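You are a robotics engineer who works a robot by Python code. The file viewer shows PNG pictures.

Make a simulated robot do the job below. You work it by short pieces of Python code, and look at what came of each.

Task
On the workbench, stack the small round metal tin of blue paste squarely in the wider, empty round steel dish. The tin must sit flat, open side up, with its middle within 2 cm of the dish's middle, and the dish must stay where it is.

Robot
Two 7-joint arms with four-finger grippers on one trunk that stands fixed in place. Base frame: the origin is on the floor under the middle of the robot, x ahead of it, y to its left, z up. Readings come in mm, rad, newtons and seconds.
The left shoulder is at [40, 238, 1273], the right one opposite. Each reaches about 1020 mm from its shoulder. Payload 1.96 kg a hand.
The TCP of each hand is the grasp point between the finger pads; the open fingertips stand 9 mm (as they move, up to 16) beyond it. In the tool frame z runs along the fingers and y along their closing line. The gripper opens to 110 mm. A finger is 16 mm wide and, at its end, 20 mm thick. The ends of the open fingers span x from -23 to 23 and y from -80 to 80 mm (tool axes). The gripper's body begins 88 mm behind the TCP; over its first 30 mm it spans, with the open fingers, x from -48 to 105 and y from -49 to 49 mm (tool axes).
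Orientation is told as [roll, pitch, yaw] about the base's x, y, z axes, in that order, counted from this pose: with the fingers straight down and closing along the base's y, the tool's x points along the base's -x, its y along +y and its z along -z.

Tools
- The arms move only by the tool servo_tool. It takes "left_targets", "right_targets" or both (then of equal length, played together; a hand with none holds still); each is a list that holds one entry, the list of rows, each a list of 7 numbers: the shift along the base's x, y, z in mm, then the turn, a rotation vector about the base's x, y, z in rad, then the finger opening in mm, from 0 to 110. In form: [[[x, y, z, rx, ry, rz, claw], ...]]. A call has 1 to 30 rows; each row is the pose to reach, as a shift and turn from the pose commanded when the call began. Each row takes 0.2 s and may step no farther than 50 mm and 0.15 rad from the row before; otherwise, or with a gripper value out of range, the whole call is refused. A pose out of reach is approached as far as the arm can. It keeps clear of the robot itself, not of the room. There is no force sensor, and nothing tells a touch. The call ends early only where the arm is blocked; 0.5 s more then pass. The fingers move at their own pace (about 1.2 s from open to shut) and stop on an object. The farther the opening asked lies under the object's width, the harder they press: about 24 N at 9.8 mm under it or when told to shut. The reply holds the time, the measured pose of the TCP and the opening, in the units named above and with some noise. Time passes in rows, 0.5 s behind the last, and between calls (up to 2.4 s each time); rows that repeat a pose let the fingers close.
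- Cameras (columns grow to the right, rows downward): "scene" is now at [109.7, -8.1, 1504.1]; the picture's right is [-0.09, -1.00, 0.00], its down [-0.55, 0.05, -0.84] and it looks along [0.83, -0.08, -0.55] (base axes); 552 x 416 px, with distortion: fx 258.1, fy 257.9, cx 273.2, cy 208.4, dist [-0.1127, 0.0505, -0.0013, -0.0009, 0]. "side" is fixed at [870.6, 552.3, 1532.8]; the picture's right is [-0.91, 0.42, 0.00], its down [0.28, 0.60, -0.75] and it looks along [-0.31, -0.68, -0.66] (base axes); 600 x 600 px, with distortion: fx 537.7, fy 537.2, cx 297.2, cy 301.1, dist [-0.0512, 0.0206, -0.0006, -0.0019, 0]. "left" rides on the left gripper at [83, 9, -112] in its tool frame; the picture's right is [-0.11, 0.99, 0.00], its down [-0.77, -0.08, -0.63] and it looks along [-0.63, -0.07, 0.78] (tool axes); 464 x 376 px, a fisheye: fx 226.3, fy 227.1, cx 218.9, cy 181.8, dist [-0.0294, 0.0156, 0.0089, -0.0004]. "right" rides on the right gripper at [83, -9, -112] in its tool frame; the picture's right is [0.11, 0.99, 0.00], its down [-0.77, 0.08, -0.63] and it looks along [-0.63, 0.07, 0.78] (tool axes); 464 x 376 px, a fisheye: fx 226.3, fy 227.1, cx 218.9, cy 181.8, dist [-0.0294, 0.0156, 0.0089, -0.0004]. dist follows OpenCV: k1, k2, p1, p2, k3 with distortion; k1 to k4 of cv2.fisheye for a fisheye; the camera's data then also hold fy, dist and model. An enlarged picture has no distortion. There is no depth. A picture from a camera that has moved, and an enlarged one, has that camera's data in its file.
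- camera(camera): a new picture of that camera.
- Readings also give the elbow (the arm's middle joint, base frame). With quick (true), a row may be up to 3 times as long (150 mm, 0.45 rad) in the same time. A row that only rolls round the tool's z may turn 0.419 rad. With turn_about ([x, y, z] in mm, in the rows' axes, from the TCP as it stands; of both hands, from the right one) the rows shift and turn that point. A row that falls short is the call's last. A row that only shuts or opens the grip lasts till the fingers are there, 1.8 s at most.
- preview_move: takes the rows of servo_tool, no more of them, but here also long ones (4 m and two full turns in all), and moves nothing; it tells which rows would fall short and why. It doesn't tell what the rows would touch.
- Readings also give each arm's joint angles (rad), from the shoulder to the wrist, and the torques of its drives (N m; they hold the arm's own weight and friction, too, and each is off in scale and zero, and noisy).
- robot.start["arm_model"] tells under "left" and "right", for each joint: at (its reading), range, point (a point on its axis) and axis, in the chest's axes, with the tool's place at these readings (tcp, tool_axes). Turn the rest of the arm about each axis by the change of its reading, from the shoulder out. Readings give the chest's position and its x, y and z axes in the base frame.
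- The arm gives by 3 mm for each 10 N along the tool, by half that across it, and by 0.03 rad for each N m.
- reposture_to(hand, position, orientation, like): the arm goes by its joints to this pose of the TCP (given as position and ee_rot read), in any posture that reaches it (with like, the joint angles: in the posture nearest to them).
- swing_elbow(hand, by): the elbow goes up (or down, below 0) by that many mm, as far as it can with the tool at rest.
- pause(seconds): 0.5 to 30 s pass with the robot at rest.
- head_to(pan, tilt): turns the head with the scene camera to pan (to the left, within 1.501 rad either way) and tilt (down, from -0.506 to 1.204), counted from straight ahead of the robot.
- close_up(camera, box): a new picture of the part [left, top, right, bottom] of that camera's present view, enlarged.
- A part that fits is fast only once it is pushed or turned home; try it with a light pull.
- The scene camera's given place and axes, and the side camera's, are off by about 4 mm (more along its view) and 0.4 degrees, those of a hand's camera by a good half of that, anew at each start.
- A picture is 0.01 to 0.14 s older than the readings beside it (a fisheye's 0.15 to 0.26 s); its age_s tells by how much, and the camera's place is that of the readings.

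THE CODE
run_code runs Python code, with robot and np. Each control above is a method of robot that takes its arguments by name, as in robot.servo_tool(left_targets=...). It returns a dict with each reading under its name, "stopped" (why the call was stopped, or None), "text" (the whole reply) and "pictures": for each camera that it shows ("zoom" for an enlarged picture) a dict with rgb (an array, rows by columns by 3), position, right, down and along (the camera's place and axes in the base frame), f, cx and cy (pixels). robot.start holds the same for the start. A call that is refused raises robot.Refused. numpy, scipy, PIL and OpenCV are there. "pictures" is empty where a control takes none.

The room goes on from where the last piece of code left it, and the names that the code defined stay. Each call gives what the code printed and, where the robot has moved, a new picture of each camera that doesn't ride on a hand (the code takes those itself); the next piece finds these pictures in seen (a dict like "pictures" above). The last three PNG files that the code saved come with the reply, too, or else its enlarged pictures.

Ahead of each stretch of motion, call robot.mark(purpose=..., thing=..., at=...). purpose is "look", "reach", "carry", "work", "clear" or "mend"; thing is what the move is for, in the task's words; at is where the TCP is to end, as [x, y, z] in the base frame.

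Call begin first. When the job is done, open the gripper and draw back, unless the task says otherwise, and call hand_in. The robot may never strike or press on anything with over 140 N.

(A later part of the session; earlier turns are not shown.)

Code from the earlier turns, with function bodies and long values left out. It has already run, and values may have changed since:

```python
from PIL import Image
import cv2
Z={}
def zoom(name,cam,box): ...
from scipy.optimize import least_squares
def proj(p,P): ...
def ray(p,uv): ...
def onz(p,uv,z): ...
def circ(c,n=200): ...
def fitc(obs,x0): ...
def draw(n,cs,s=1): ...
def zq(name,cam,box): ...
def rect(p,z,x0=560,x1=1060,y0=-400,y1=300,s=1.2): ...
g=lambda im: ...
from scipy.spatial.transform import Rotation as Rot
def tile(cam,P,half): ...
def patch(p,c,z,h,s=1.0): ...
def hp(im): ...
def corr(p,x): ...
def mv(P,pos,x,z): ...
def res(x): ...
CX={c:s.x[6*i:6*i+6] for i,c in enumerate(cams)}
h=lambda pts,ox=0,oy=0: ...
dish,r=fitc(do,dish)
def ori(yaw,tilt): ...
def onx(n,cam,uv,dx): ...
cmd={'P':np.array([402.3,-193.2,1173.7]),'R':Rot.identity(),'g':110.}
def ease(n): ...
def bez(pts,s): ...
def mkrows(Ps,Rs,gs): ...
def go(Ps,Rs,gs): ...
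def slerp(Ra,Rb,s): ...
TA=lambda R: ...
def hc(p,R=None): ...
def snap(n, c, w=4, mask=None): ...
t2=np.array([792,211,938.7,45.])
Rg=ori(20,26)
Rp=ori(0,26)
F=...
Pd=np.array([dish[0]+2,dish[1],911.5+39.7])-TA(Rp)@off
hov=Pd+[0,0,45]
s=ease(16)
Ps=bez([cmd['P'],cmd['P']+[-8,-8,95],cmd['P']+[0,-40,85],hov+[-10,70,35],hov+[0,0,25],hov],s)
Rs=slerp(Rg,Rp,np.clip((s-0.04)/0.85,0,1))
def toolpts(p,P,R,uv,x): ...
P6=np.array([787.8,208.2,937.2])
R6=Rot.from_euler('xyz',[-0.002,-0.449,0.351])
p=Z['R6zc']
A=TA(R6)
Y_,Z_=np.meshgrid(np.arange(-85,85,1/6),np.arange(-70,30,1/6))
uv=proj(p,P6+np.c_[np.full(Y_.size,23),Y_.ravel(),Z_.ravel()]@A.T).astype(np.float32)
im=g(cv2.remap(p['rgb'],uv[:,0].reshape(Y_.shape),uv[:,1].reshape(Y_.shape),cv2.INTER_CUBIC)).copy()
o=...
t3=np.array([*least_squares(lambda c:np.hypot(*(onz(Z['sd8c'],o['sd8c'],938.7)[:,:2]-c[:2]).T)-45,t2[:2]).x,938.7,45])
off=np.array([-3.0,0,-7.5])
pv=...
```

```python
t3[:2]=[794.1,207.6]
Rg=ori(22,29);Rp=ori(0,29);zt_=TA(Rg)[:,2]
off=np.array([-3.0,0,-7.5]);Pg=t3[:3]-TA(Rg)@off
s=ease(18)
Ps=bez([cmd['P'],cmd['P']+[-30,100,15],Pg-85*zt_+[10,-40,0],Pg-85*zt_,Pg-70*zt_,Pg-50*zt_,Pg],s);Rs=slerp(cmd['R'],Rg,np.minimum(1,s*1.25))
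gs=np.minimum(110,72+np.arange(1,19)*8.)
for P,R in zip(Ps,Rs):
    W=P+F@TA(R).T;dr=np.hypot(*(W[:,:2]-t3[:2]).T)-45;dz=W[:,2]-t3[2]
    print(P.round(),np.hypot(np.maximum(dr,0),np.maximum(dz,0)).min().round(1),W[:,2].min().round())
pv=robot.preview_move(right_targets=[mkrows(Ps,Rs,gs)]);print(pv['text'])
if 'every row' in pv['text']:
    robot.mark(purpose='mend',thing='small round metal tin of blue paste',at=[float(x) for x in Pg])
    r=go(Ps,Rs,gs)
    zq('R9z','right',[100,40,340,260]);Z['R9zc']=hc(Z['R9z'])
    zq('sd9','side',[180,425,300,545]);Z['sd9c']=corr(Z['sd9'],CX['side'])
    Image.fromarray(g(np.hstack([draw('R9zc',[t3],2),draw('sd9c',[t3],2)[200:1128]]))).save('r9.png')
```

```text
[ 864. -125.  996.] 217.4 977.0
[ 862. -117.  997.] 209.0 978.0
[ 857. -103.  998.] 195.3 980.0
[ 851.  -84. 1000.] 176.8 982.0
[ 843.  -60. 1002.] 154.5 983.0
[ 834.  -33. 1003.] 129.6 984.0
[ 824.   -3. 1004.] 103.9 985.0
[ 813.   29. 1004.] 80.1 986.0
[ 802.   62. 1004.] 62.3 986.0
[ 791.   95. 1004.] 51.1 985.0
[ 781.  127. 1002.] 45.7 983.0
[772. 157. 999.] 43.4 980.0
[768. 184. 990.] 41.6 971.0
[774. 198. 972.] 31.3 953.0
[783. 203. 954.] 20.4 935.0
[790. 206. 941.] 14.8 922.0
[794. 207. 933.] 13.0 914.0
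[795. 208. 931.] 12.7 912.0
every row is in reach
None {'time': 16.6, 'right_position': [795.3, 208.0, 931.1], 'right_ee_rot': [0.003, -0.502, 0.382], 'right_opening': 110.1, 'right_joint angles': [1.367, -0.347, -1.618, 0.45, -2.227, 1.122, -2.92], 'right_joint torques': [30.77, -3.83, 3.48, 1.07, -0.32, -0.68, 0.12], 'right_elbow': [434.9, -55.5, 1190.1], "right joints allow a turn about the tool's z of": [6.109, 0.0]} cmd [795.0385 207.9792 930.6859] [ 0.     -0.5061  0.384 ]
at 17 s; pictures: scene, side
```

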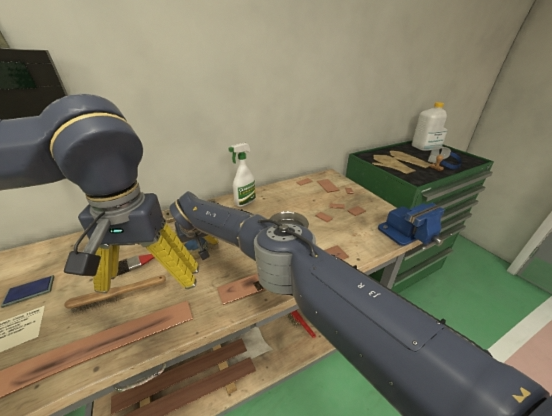

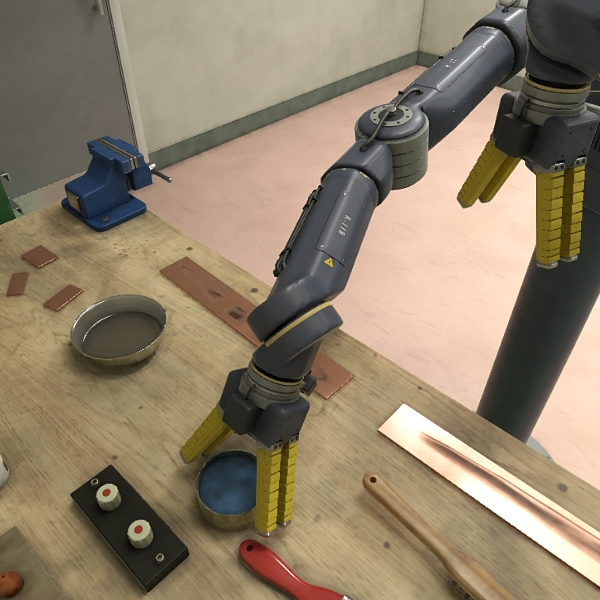

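View /workdir/runs/start0/r9.png

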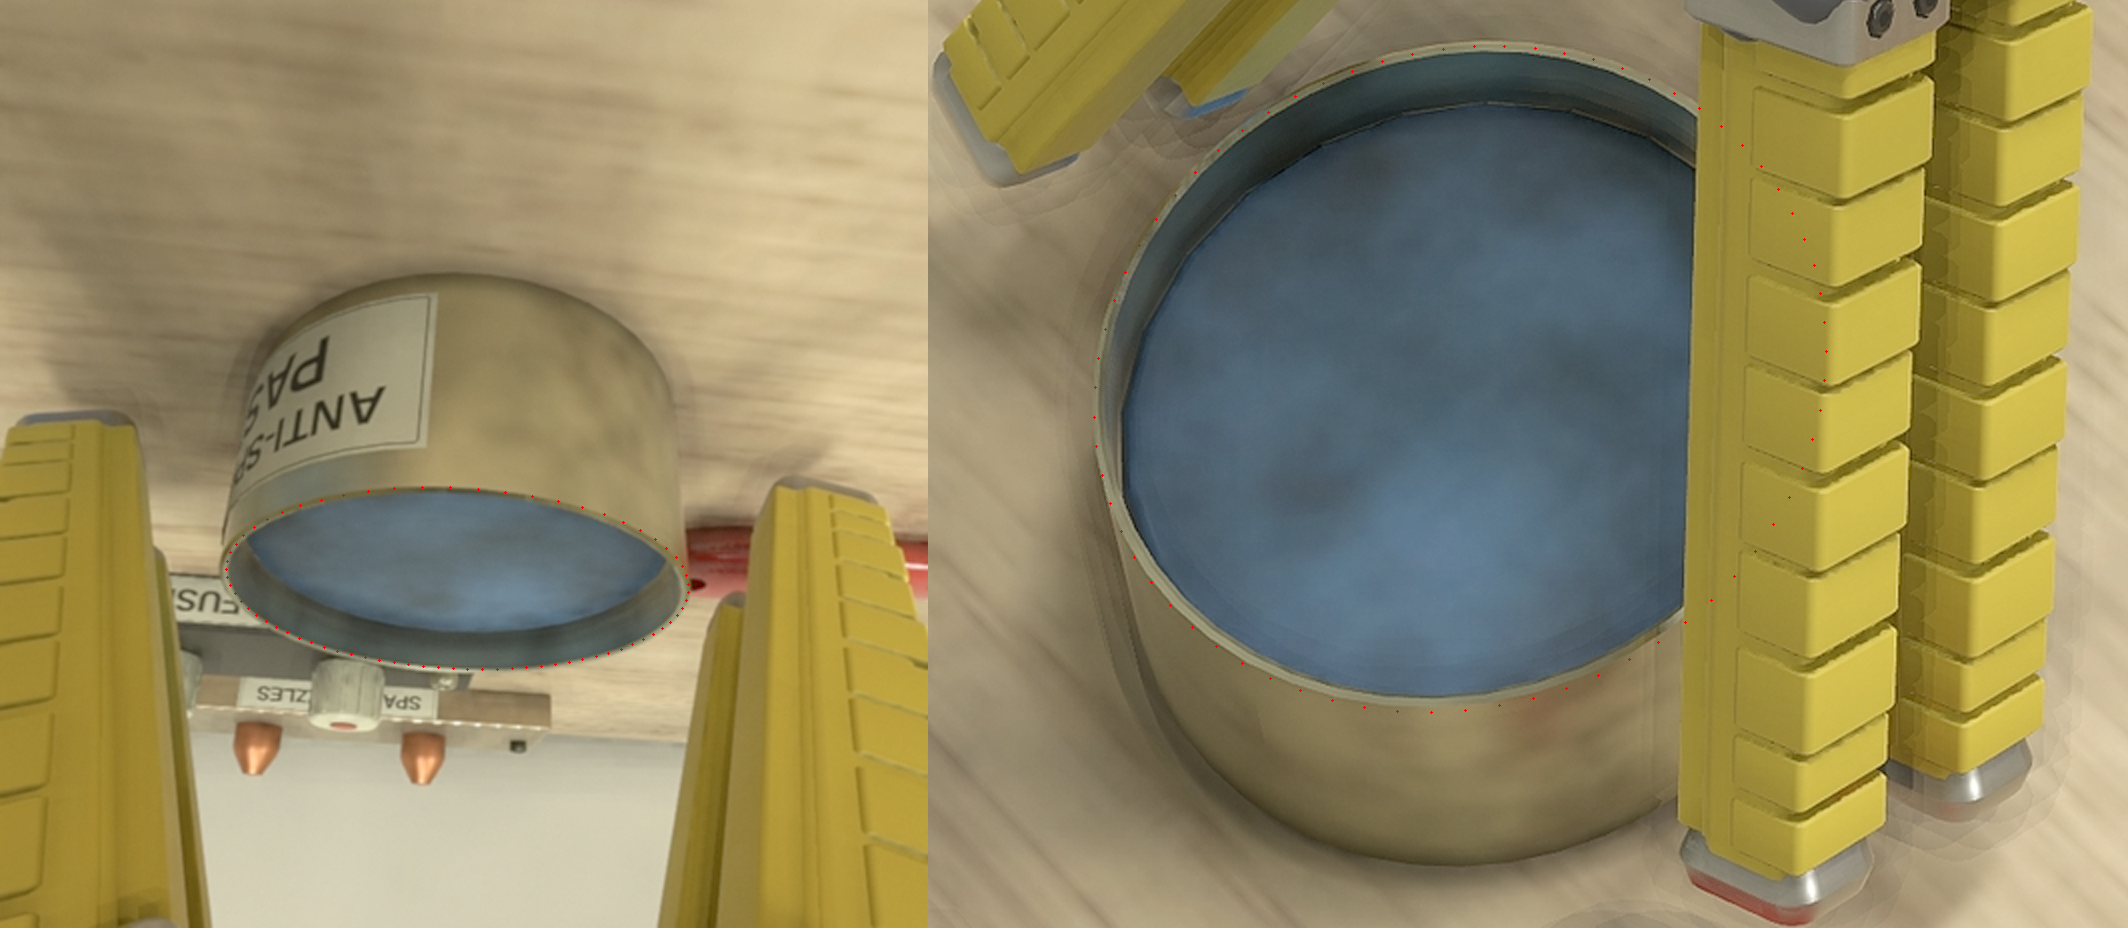

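```python
robot.mark(purpose='mend',thing='small round metal tin of blue paste',at=[float(x) for x in Pg])
r=go([Pg],[Rg],[0])
zq('R10z','right',[100,40,340,260]);Z['R10zc']=hc(Z['R10z'])
zq('sd10','side',[180,425,300,545]);Z['sd10c']=corr(Z['sd10'],CX['side'])
Image.fromarray(g(np.hstack([draw('R10zc',[t3],2),draw('sd10c',[t3],2)[200:1128]]))).save('r10.png')
if 83<r['right_opening']<95:
    up=Pg+[-2,-2,20];s=ease(5)
    robot.mark(purpose='carry',thing='small round metal tin of blue paste',at=[float(x) for x in up])
    r=go([Pg+(up-Pg)*x for x in s],[Rg]*5,[0]*5)
    te=[*(np.array(r['right_position'])+TA(Rg)@off),45]
    zq('R11z','right',[100,40,340,260]);Z['R11zc']=hc(Z['R11z'])
    zq('sd11','side',[180,420,300,540]);Z['sd11c']=corr(Z['sd11'],CX['side'])
    Image.fromarray(g(np.hstack([draw('R11zc',[te],2),draw('sd11c',[te],2)[200:1128]]))).save('r11.png')
```

```text
None {'time': 17.9, 'right_position': [795.4, 207.8, 930.7], 'right_ee_rot': [0.003, -0.5, 0.379], 'right_opening': 86.5, 'right_joint angles': [1.365, -0.349, -1.616, 0.445, -2.224, 1.122, -2.925], 'right_joint torques': [30.48, -4.61, 3.73, 1.96, -0.27, -0.67, 0.03], 'right_elbow': [434.9, -55.5, 1190.1], "right joints allow a turn about the tool's z of": [6.109, 0.0]} cmd [795.0385 207.9792 930.6859] [ 0.     -0.5061  0.384 ]
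None {'time': 19.3, 'right_position': [793.3, 206.0, 949.5], 'right_ee_rot': [0.005, -0.503, 0.38], 'right_opening': 86.5, 'right_joint angles': [1.4, -0.309, -1.63, 0.543, -2.234, 1.162, -2.88], 'right_joint torques': [32.28, -4.01, 5.27, 1.19, -0.33, -0.88, -0.03], 'right_elbow': [445.9, -71.7, 1200.5], "right joints allow a turn about the tool's z of": [5.934, -0.175]} cmd [793.0385 205.9792 950.6859] [ 0.     -0.5061  0.384 ]
at 19 s; pictures: scene, side
```

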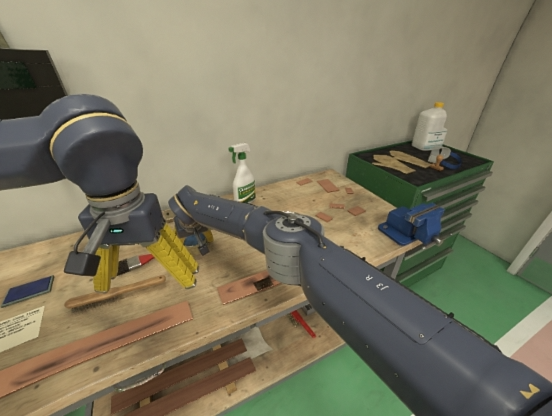

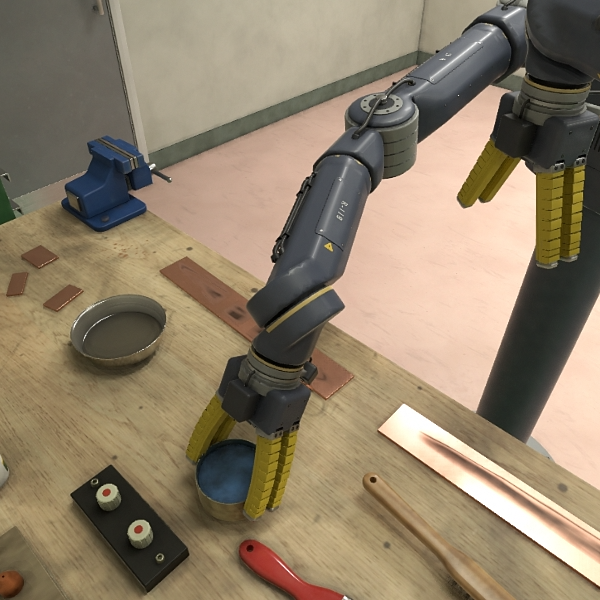

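View /workdir/runs/start0/r10.png

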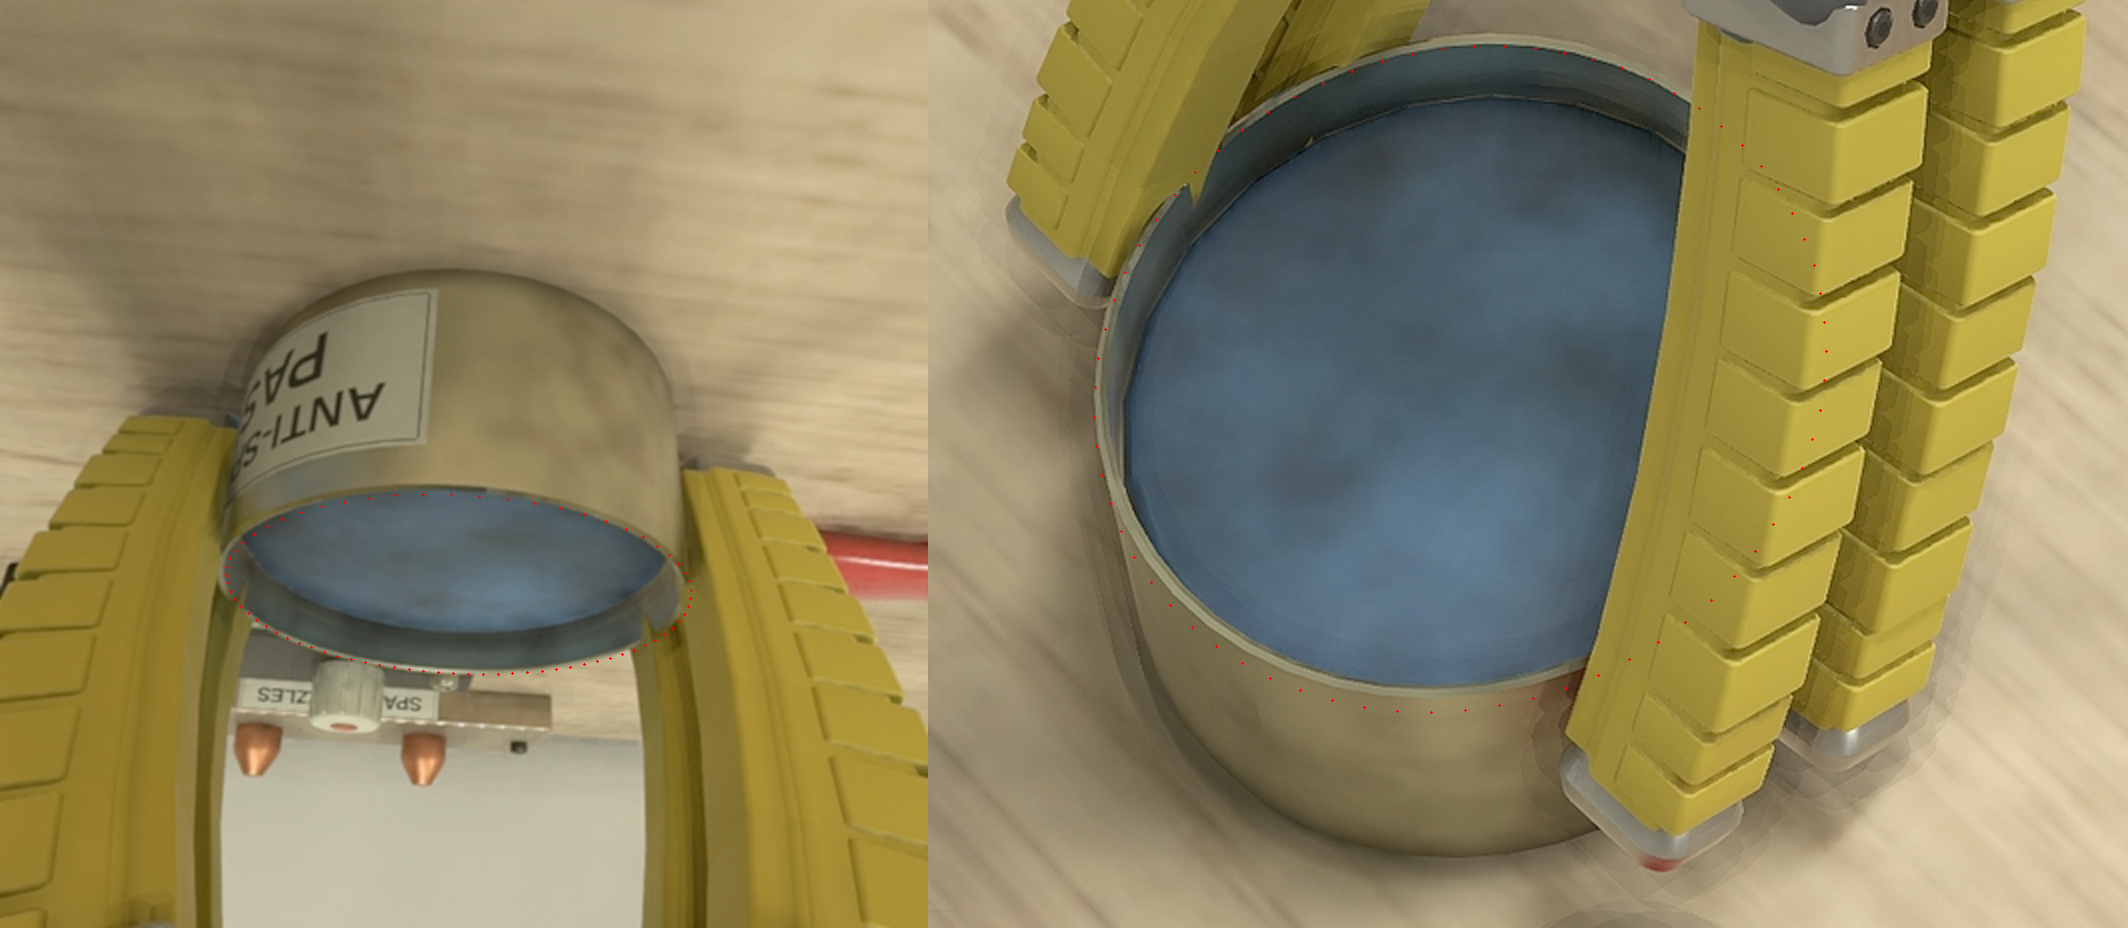

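View /workdir/runs/start0/r11.png

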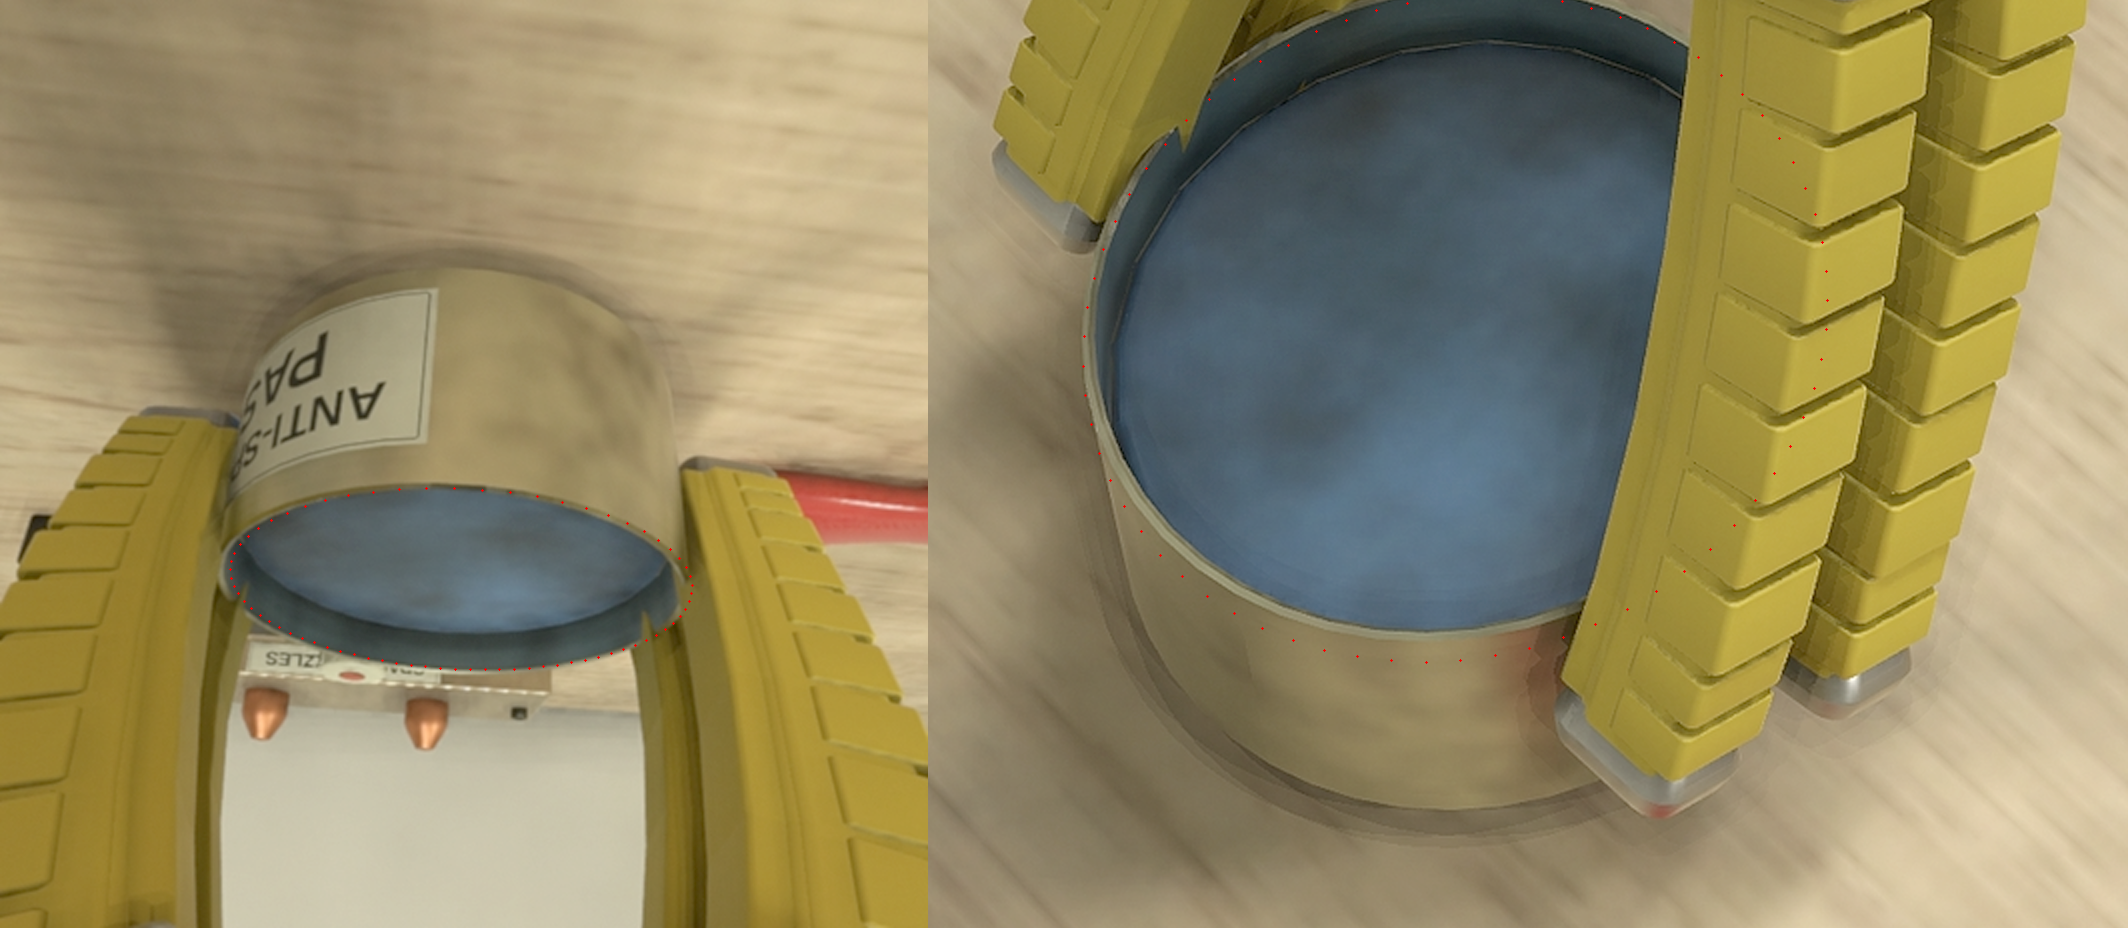

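```python
Pd=np.array([dish[0]+5,dish[1],911.5+39.7])-TA(Rp)@off
hov=Pd+[0,0,45]
s=ease(17)
Ps=bez([cmd['P'],cmd['P']+[-5,-12,55],cmd['P']+[0,-60,50],hov+[-10,90,20],hov+[0,10,16],hov],s)
Rs=slerp(Rg,Rp,np.clip(s/0.9,0,1))
print(np.round(Ps),Pd)
pv=robot.preview_move(right_targets=[mkrows([*Ps,Pd],Rs+[Rp],[0]*18)]);print(pv['text'])
if 'every row' in pv['text']:
    robot.mark(purpose='carry',thing='small round metal tin of blue paste',at=[float(x) for x in Pd])
    r=go(Ps,Rs,[0]*17)
    zq('R12z','right',[100,20,340,260]);Z['R12zc']=hc(Z['R12z'])
    zq('sd12','side',[45,235,190,380]);Z['sd12c']=corr(Z['sd12'],CX['side'])
    zq('sc12','scene',[252,183,324,247]);Z['sc12c']=corr(Z['sc12'],CX['scene'])
    te=[*(np.array(r['right_position'])+TA(Rp)@off),45];teb=[te[0],te[1],te[2]-40,44.6];print(te)
    Image.fromarray(g(draw('R12zc',[te,teb,dish],2))).save('r12.png');Image.fromarray(g(draw('sd12c',[te,teb,dish],2))).save('s12.png');Image.fromarray(g(draw('sc12c',[te,teb,dish],2))).save('c12.png')
```

```text
[[ 793.  205.  954.]
 [ 792.  202.  962.]
 [ 792.  194.  975.]
 [ 795.  177.  986.]
 [ 800.  153.  993.]
 [ 807.  126.  997.]
 [ 816.   96. 1000.]
 [ 825.   64. 1002.]
 [ 834.   31. 1003.]
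 [ 844.   -1. 1003.]
 [ 852.  -31. 1003.]
 [ 859.  -59. 1002.]
 [ 865.  -83. 1000.]
 [ 870. -103.  998.]
 [ 872. -118.  994.]
 [ 873. -126.  990.]
 [ 874. -128.  988.]] [ 873.5558 -128.1523  943.1859]
every row is in reach
None {'time': 23.2, 'right_position': [873.9, -129.3, 987.0], 'right_ee_rot': [0.002, -0.501, 0.002], 'right_opening': 86.5, 'right_joint angles': [1.464, 0.244, -1.6, 0.904, -2.311, 1.269, -2.731], 'right_joint torques': [35.86, -0.62, 7.47, 0.13, -0.61, -0.81, 0.05], 'right_elbow': [471.5, -315.9, 1226.2], "right joints allow a turn about the tool's z of": [5.934, -0.349]} cmd [ 873.5558 -128.1523  988.1859] [-0.     -0.5061  0.    ]
[np.float64(872.8877869695706), np.float64(-129.3), np.float64(995.0140766642845), 45]
at 23 s; pictures: scene, side, r12.png, s12.png, c12.png
```

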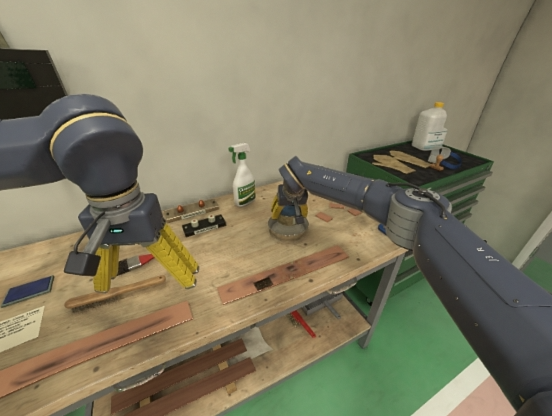

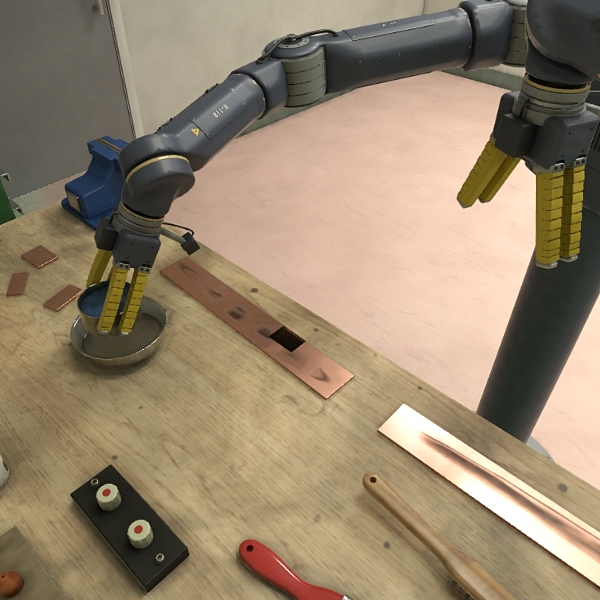

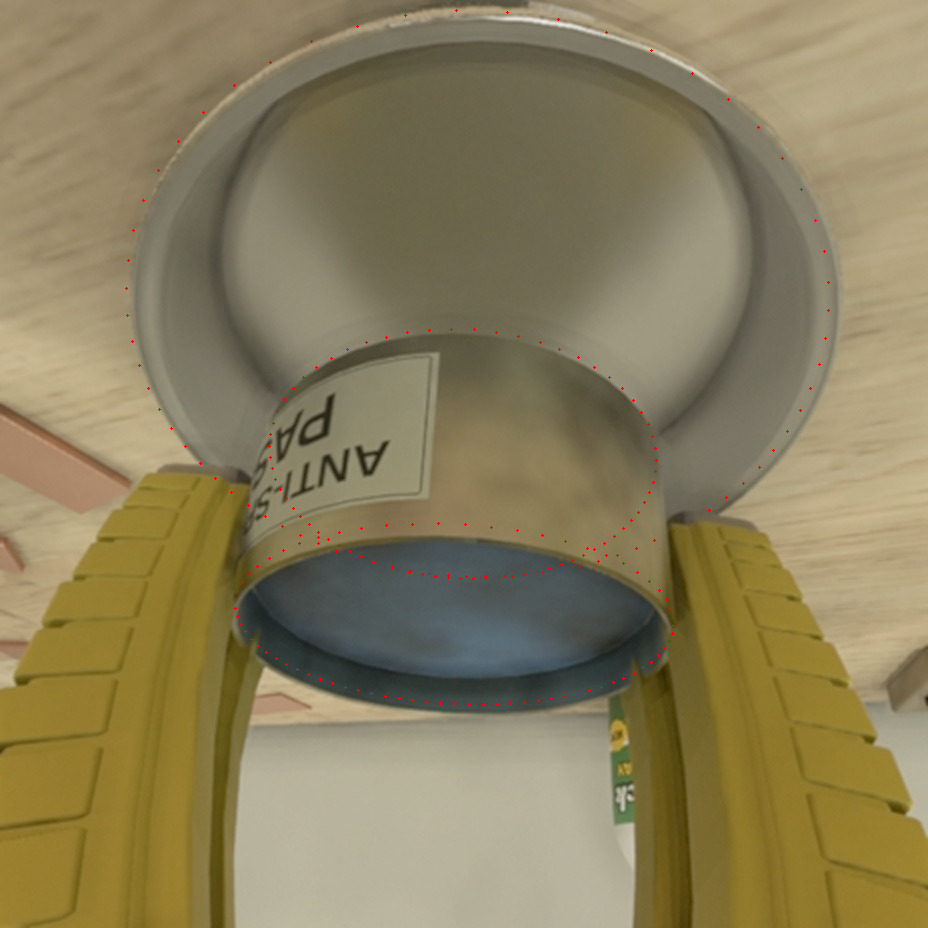

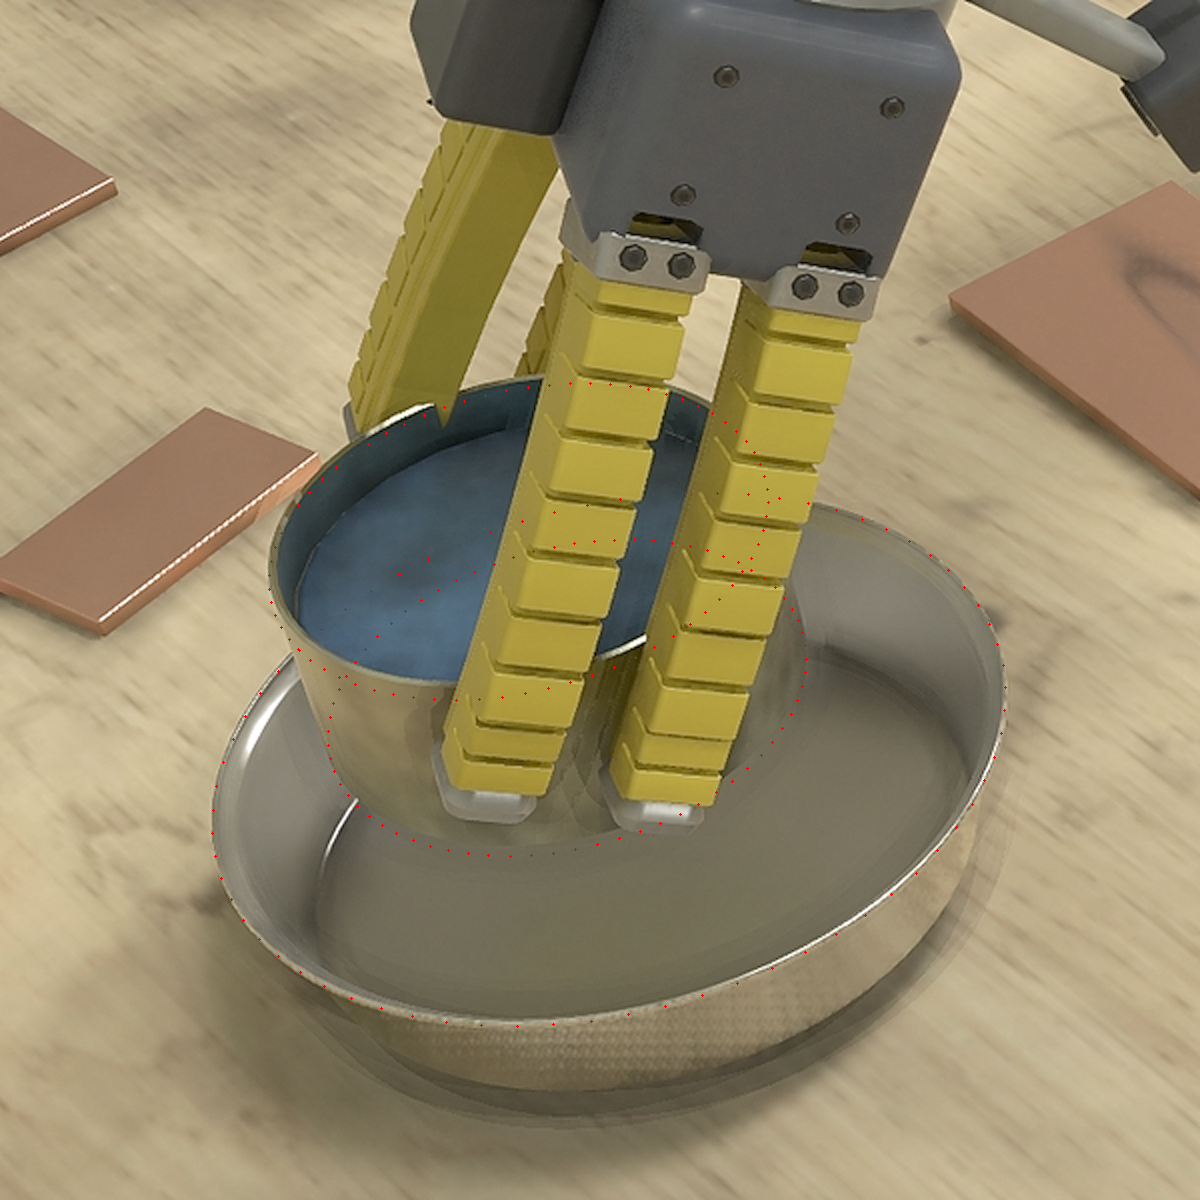

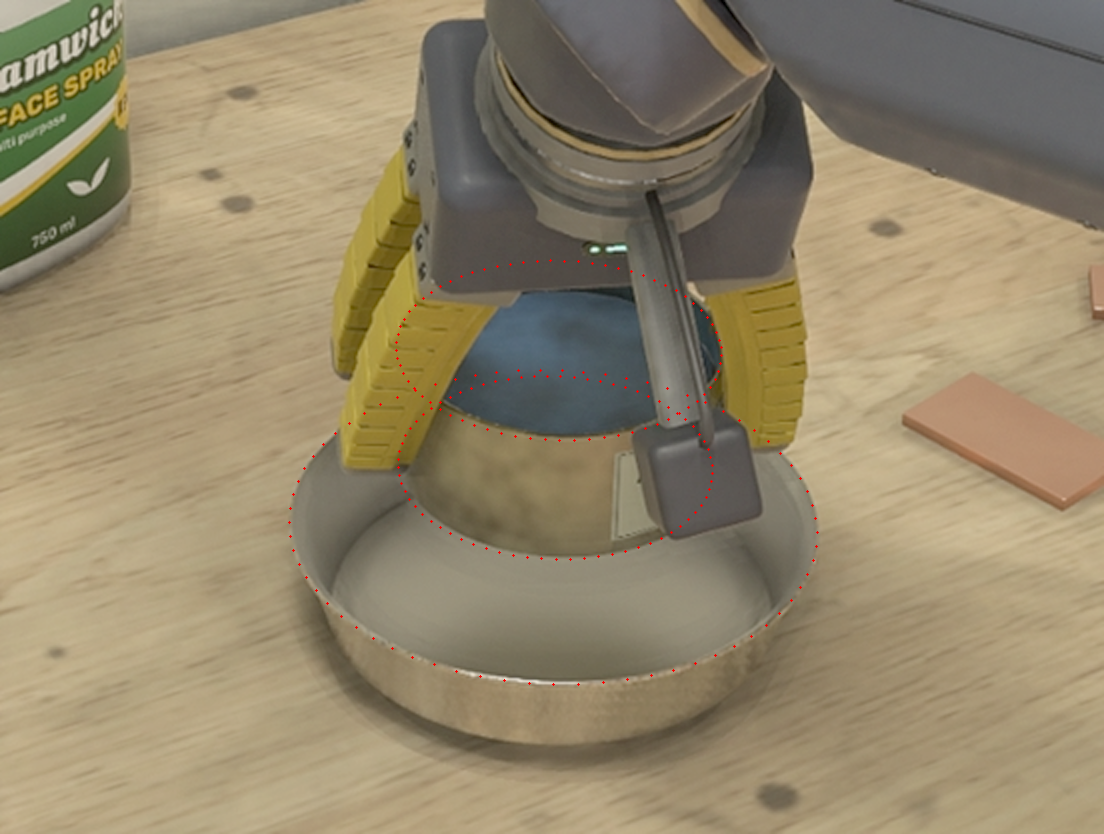

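```python
Pd=np.array([873.3,-126.2,942.8]);P0=cmd['P'].copy();s=ease(9)
Ps=[np.r_[P0[:2]+(Pd[:2]-P0[:2])*min(1,2.5*x),P0[2]+(Pd[2]-P0[2])*(1-(1-x)**1.3)] for x in s]
robot.mark(purpose='carry',thing='small round metal tin of blue paste',at=[float(x) for x in Pd])
r=go(Ps,[Rp]*9,[0]*9)
def look(k):
    zq('Rz'+k,'right',[70,20,370,280]);Z['Rzc'+k]=hc(Z['Rz'+k])
    zq('sd'+k,'side',[55,260,185,390]);Z['sdc'+k]=corr(Z['sd'+k],CX['side'])
    zq('sc'+k,'scene',[256,195,320,249]);Z['scc'+k]=corr(Z['sc'+k],CX['scene'])
look('13')
te=[*(np.array(r['right_position'])+TA(Rp)@off+[0,-.7,1]),45];teb=[te[0],te[1],te[2]-40,44.6];print(te)
Image.fromarray(g(draw('Rzc13',[te,teb,dish],2))).save('r13.png');Image.fromarray(g(draw('sdc13',[te,dish],2))).save('s13.png');Image.fromarray(g(draw('scc13',[te,dish],2))).save('c13.png')
```

```text
None {'time': 25.0, 'right_position': [873.4, -126.7, 944.9], 'right_ee_rot': [0.004, -0.499, 0.002], 'right_opening': 86.5, 'right_joint angles': [1.407, 0.222, -1.604, 0.855, -2.314, 1.204, -2.716], 'right_joint torques': [32.38, -0.4, 6.3, 1.05, -0.1, -0.37, 0.09], 'right_elbow': [473.8, -304.8, 1200.4], "right joints allow a turn about the tool's z of": [5.934, -0.349]} cmd [ 873.3 -126.2  942.8] [ 0.     -0.5061  0.    ]
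[np.float64(872.3877869695706), np.float64(-127.4), np.float64(953.9140766642845), 45]
at 25 s; pictures: scene, side, r13.png, s13.png, c13.png
```

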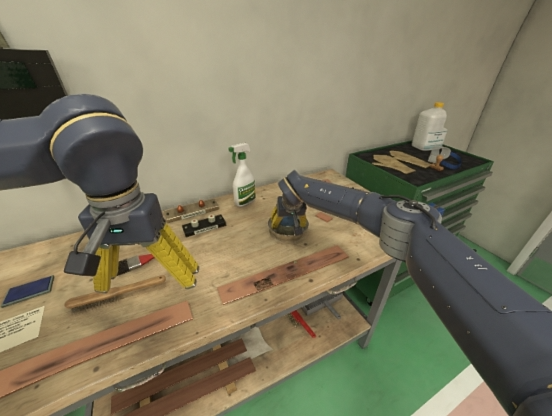

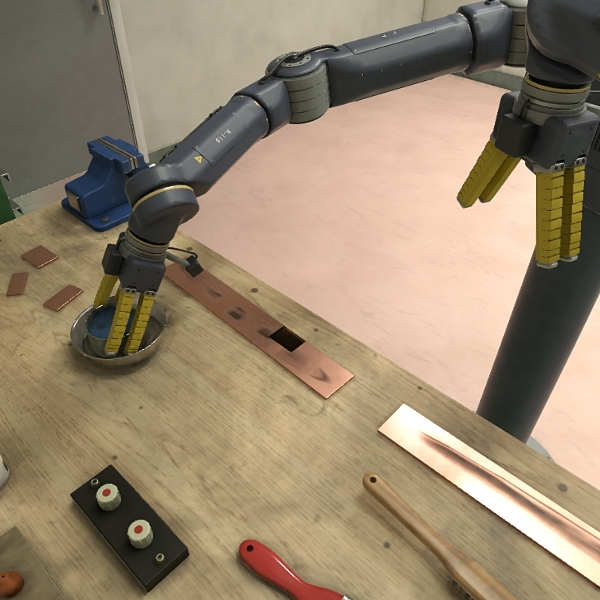

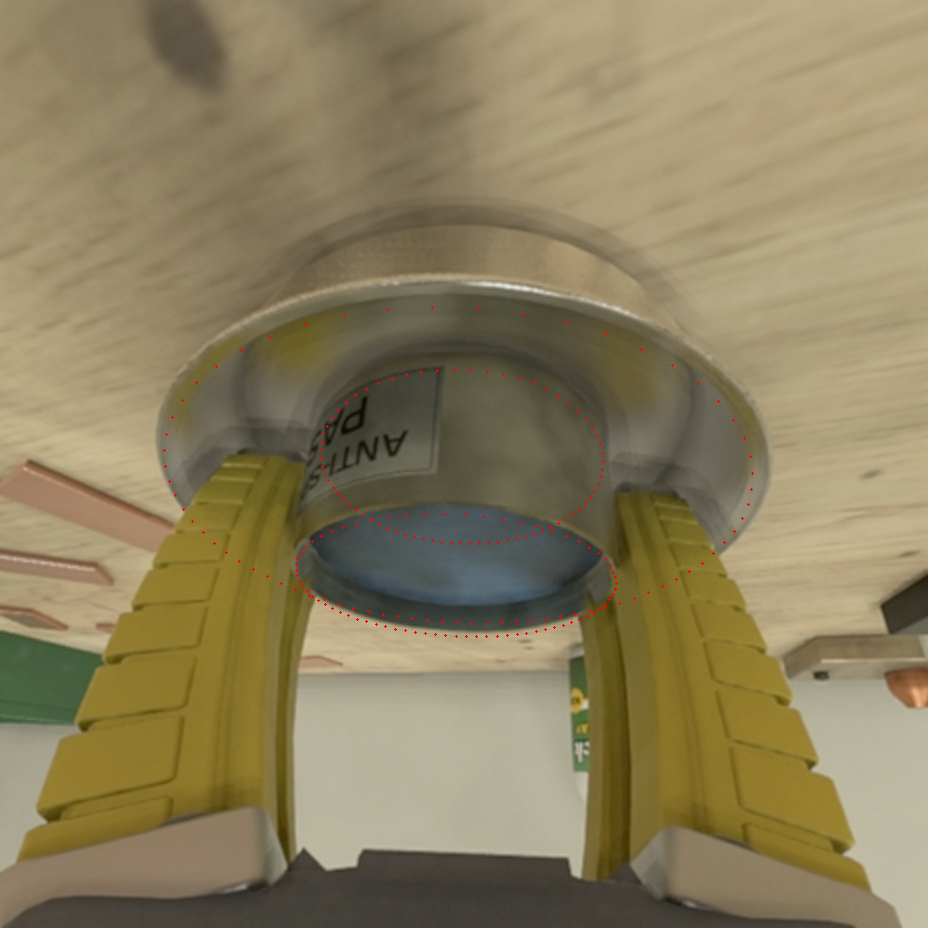

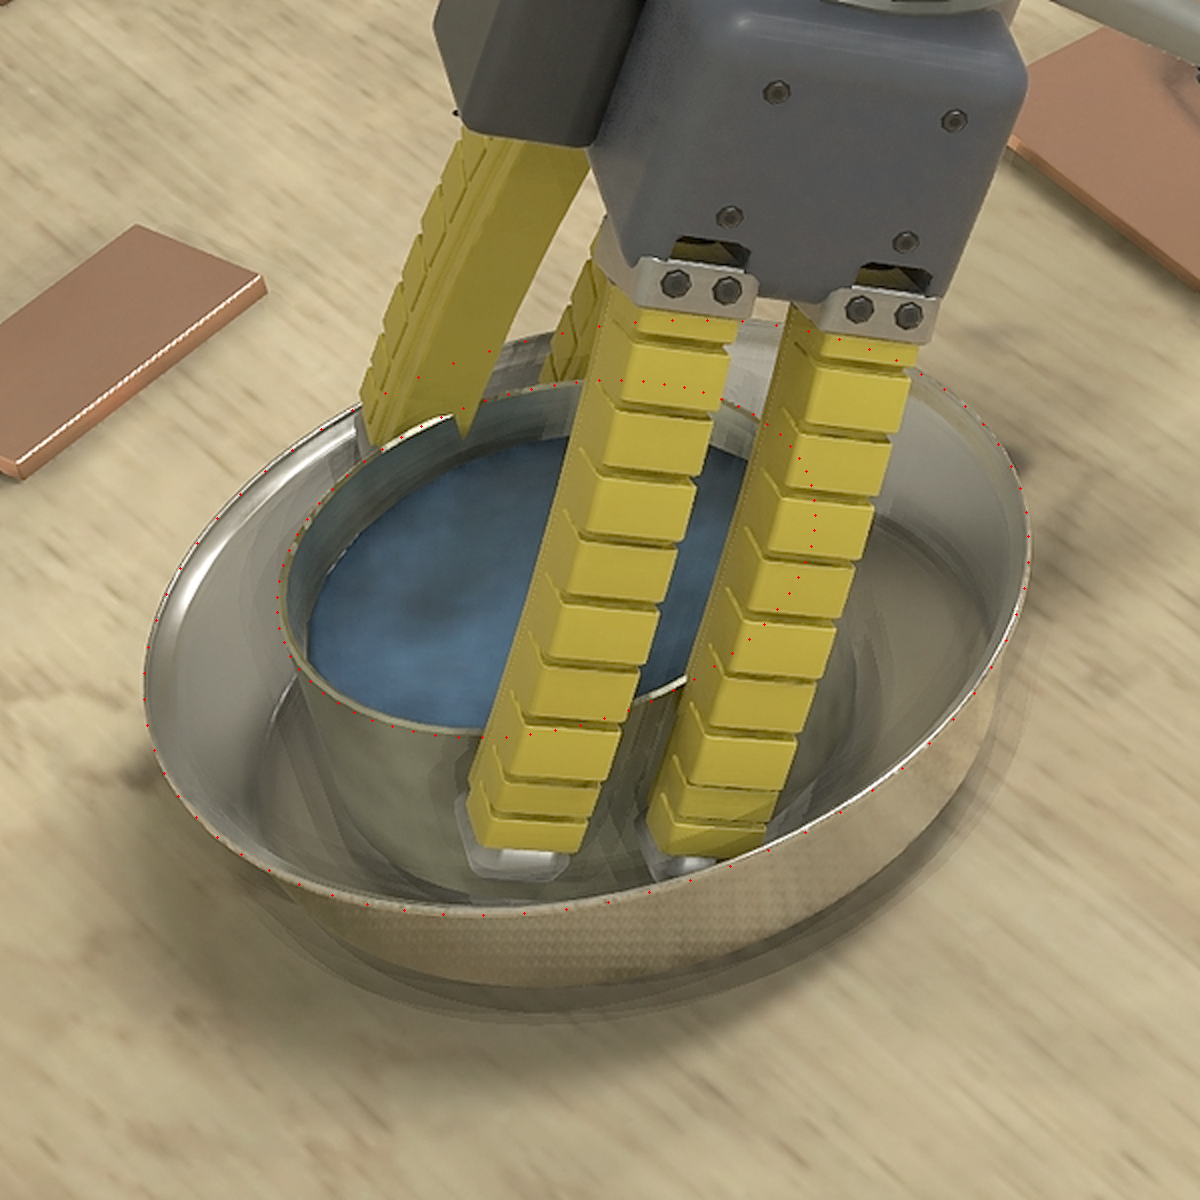

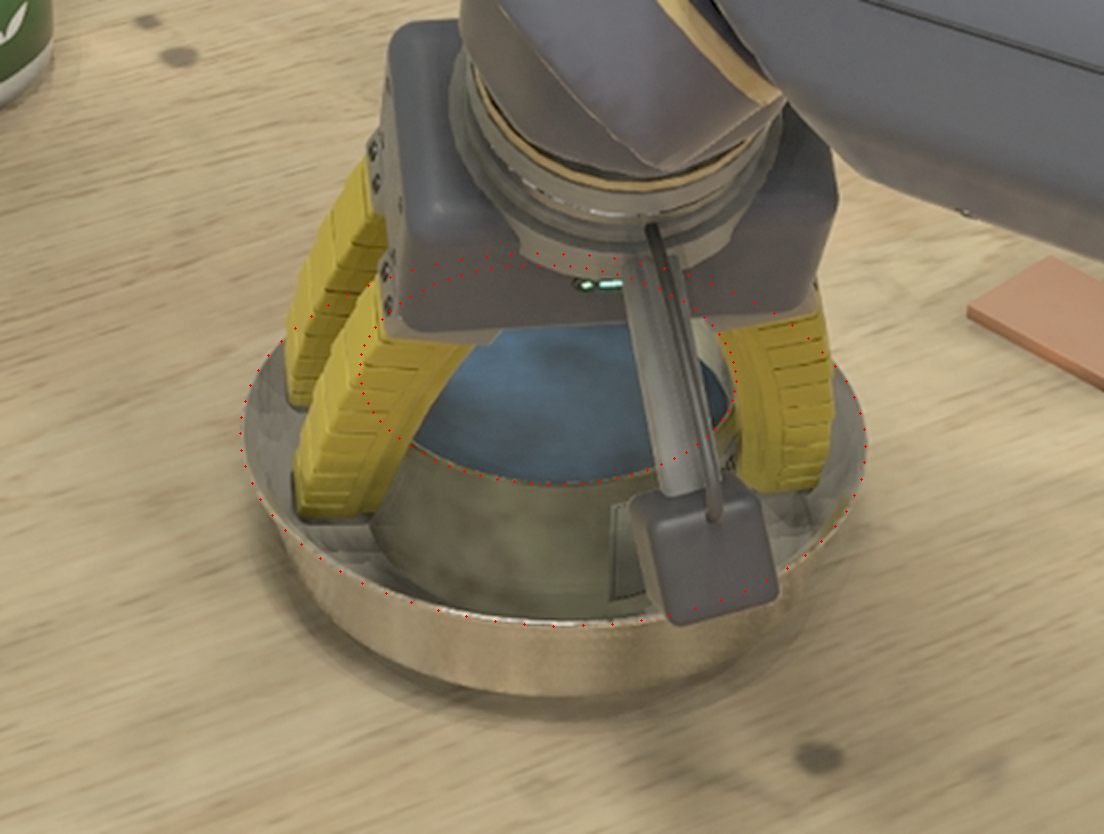

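```python
P1=cmd['P']+[0,0,2.2]
robot.mark(purpose='clear',thing='small round metal tin of blue paste',at=[float(x) for x in P1])
r=go([P1]*5,[Rp]*5,[91]*5)
look('14')
Image.fromarray(g(draw('Rzc14',[te],2))).save('r14.png');Image.fromarray(g(draw('sdc14',[te,dish],2))).save('s14.png');Image.fromarray(g(draw('scc14',[te,dish],2))).save('c14.png')
```

```text
None {'time': 26.1, 'right_position': [872.5, -126.2, 943.9], 'right_ee_rot': [0.004, -0.507, 0.002], 'right_opening': 90.0, 'right_joint angles': [1.407, 0.225, -1.606, 0.866, -2.323, 1.199, -2.702], 'right_joint torques': [33.54, -0.78, 6.92, 1.57, -0.3, -0.93, -0.05], 'right_elbow': [473.1, -305.3, 1200.1], "right joints allow a turn about the tool's z of": [5.934, -0.349]} cmd [ 873.3 -126.2  945. ] [ 0.     -0.5061  0.    ]
at 26 s; pictures: scene, side, r14.png, s14.png, c14.png
```

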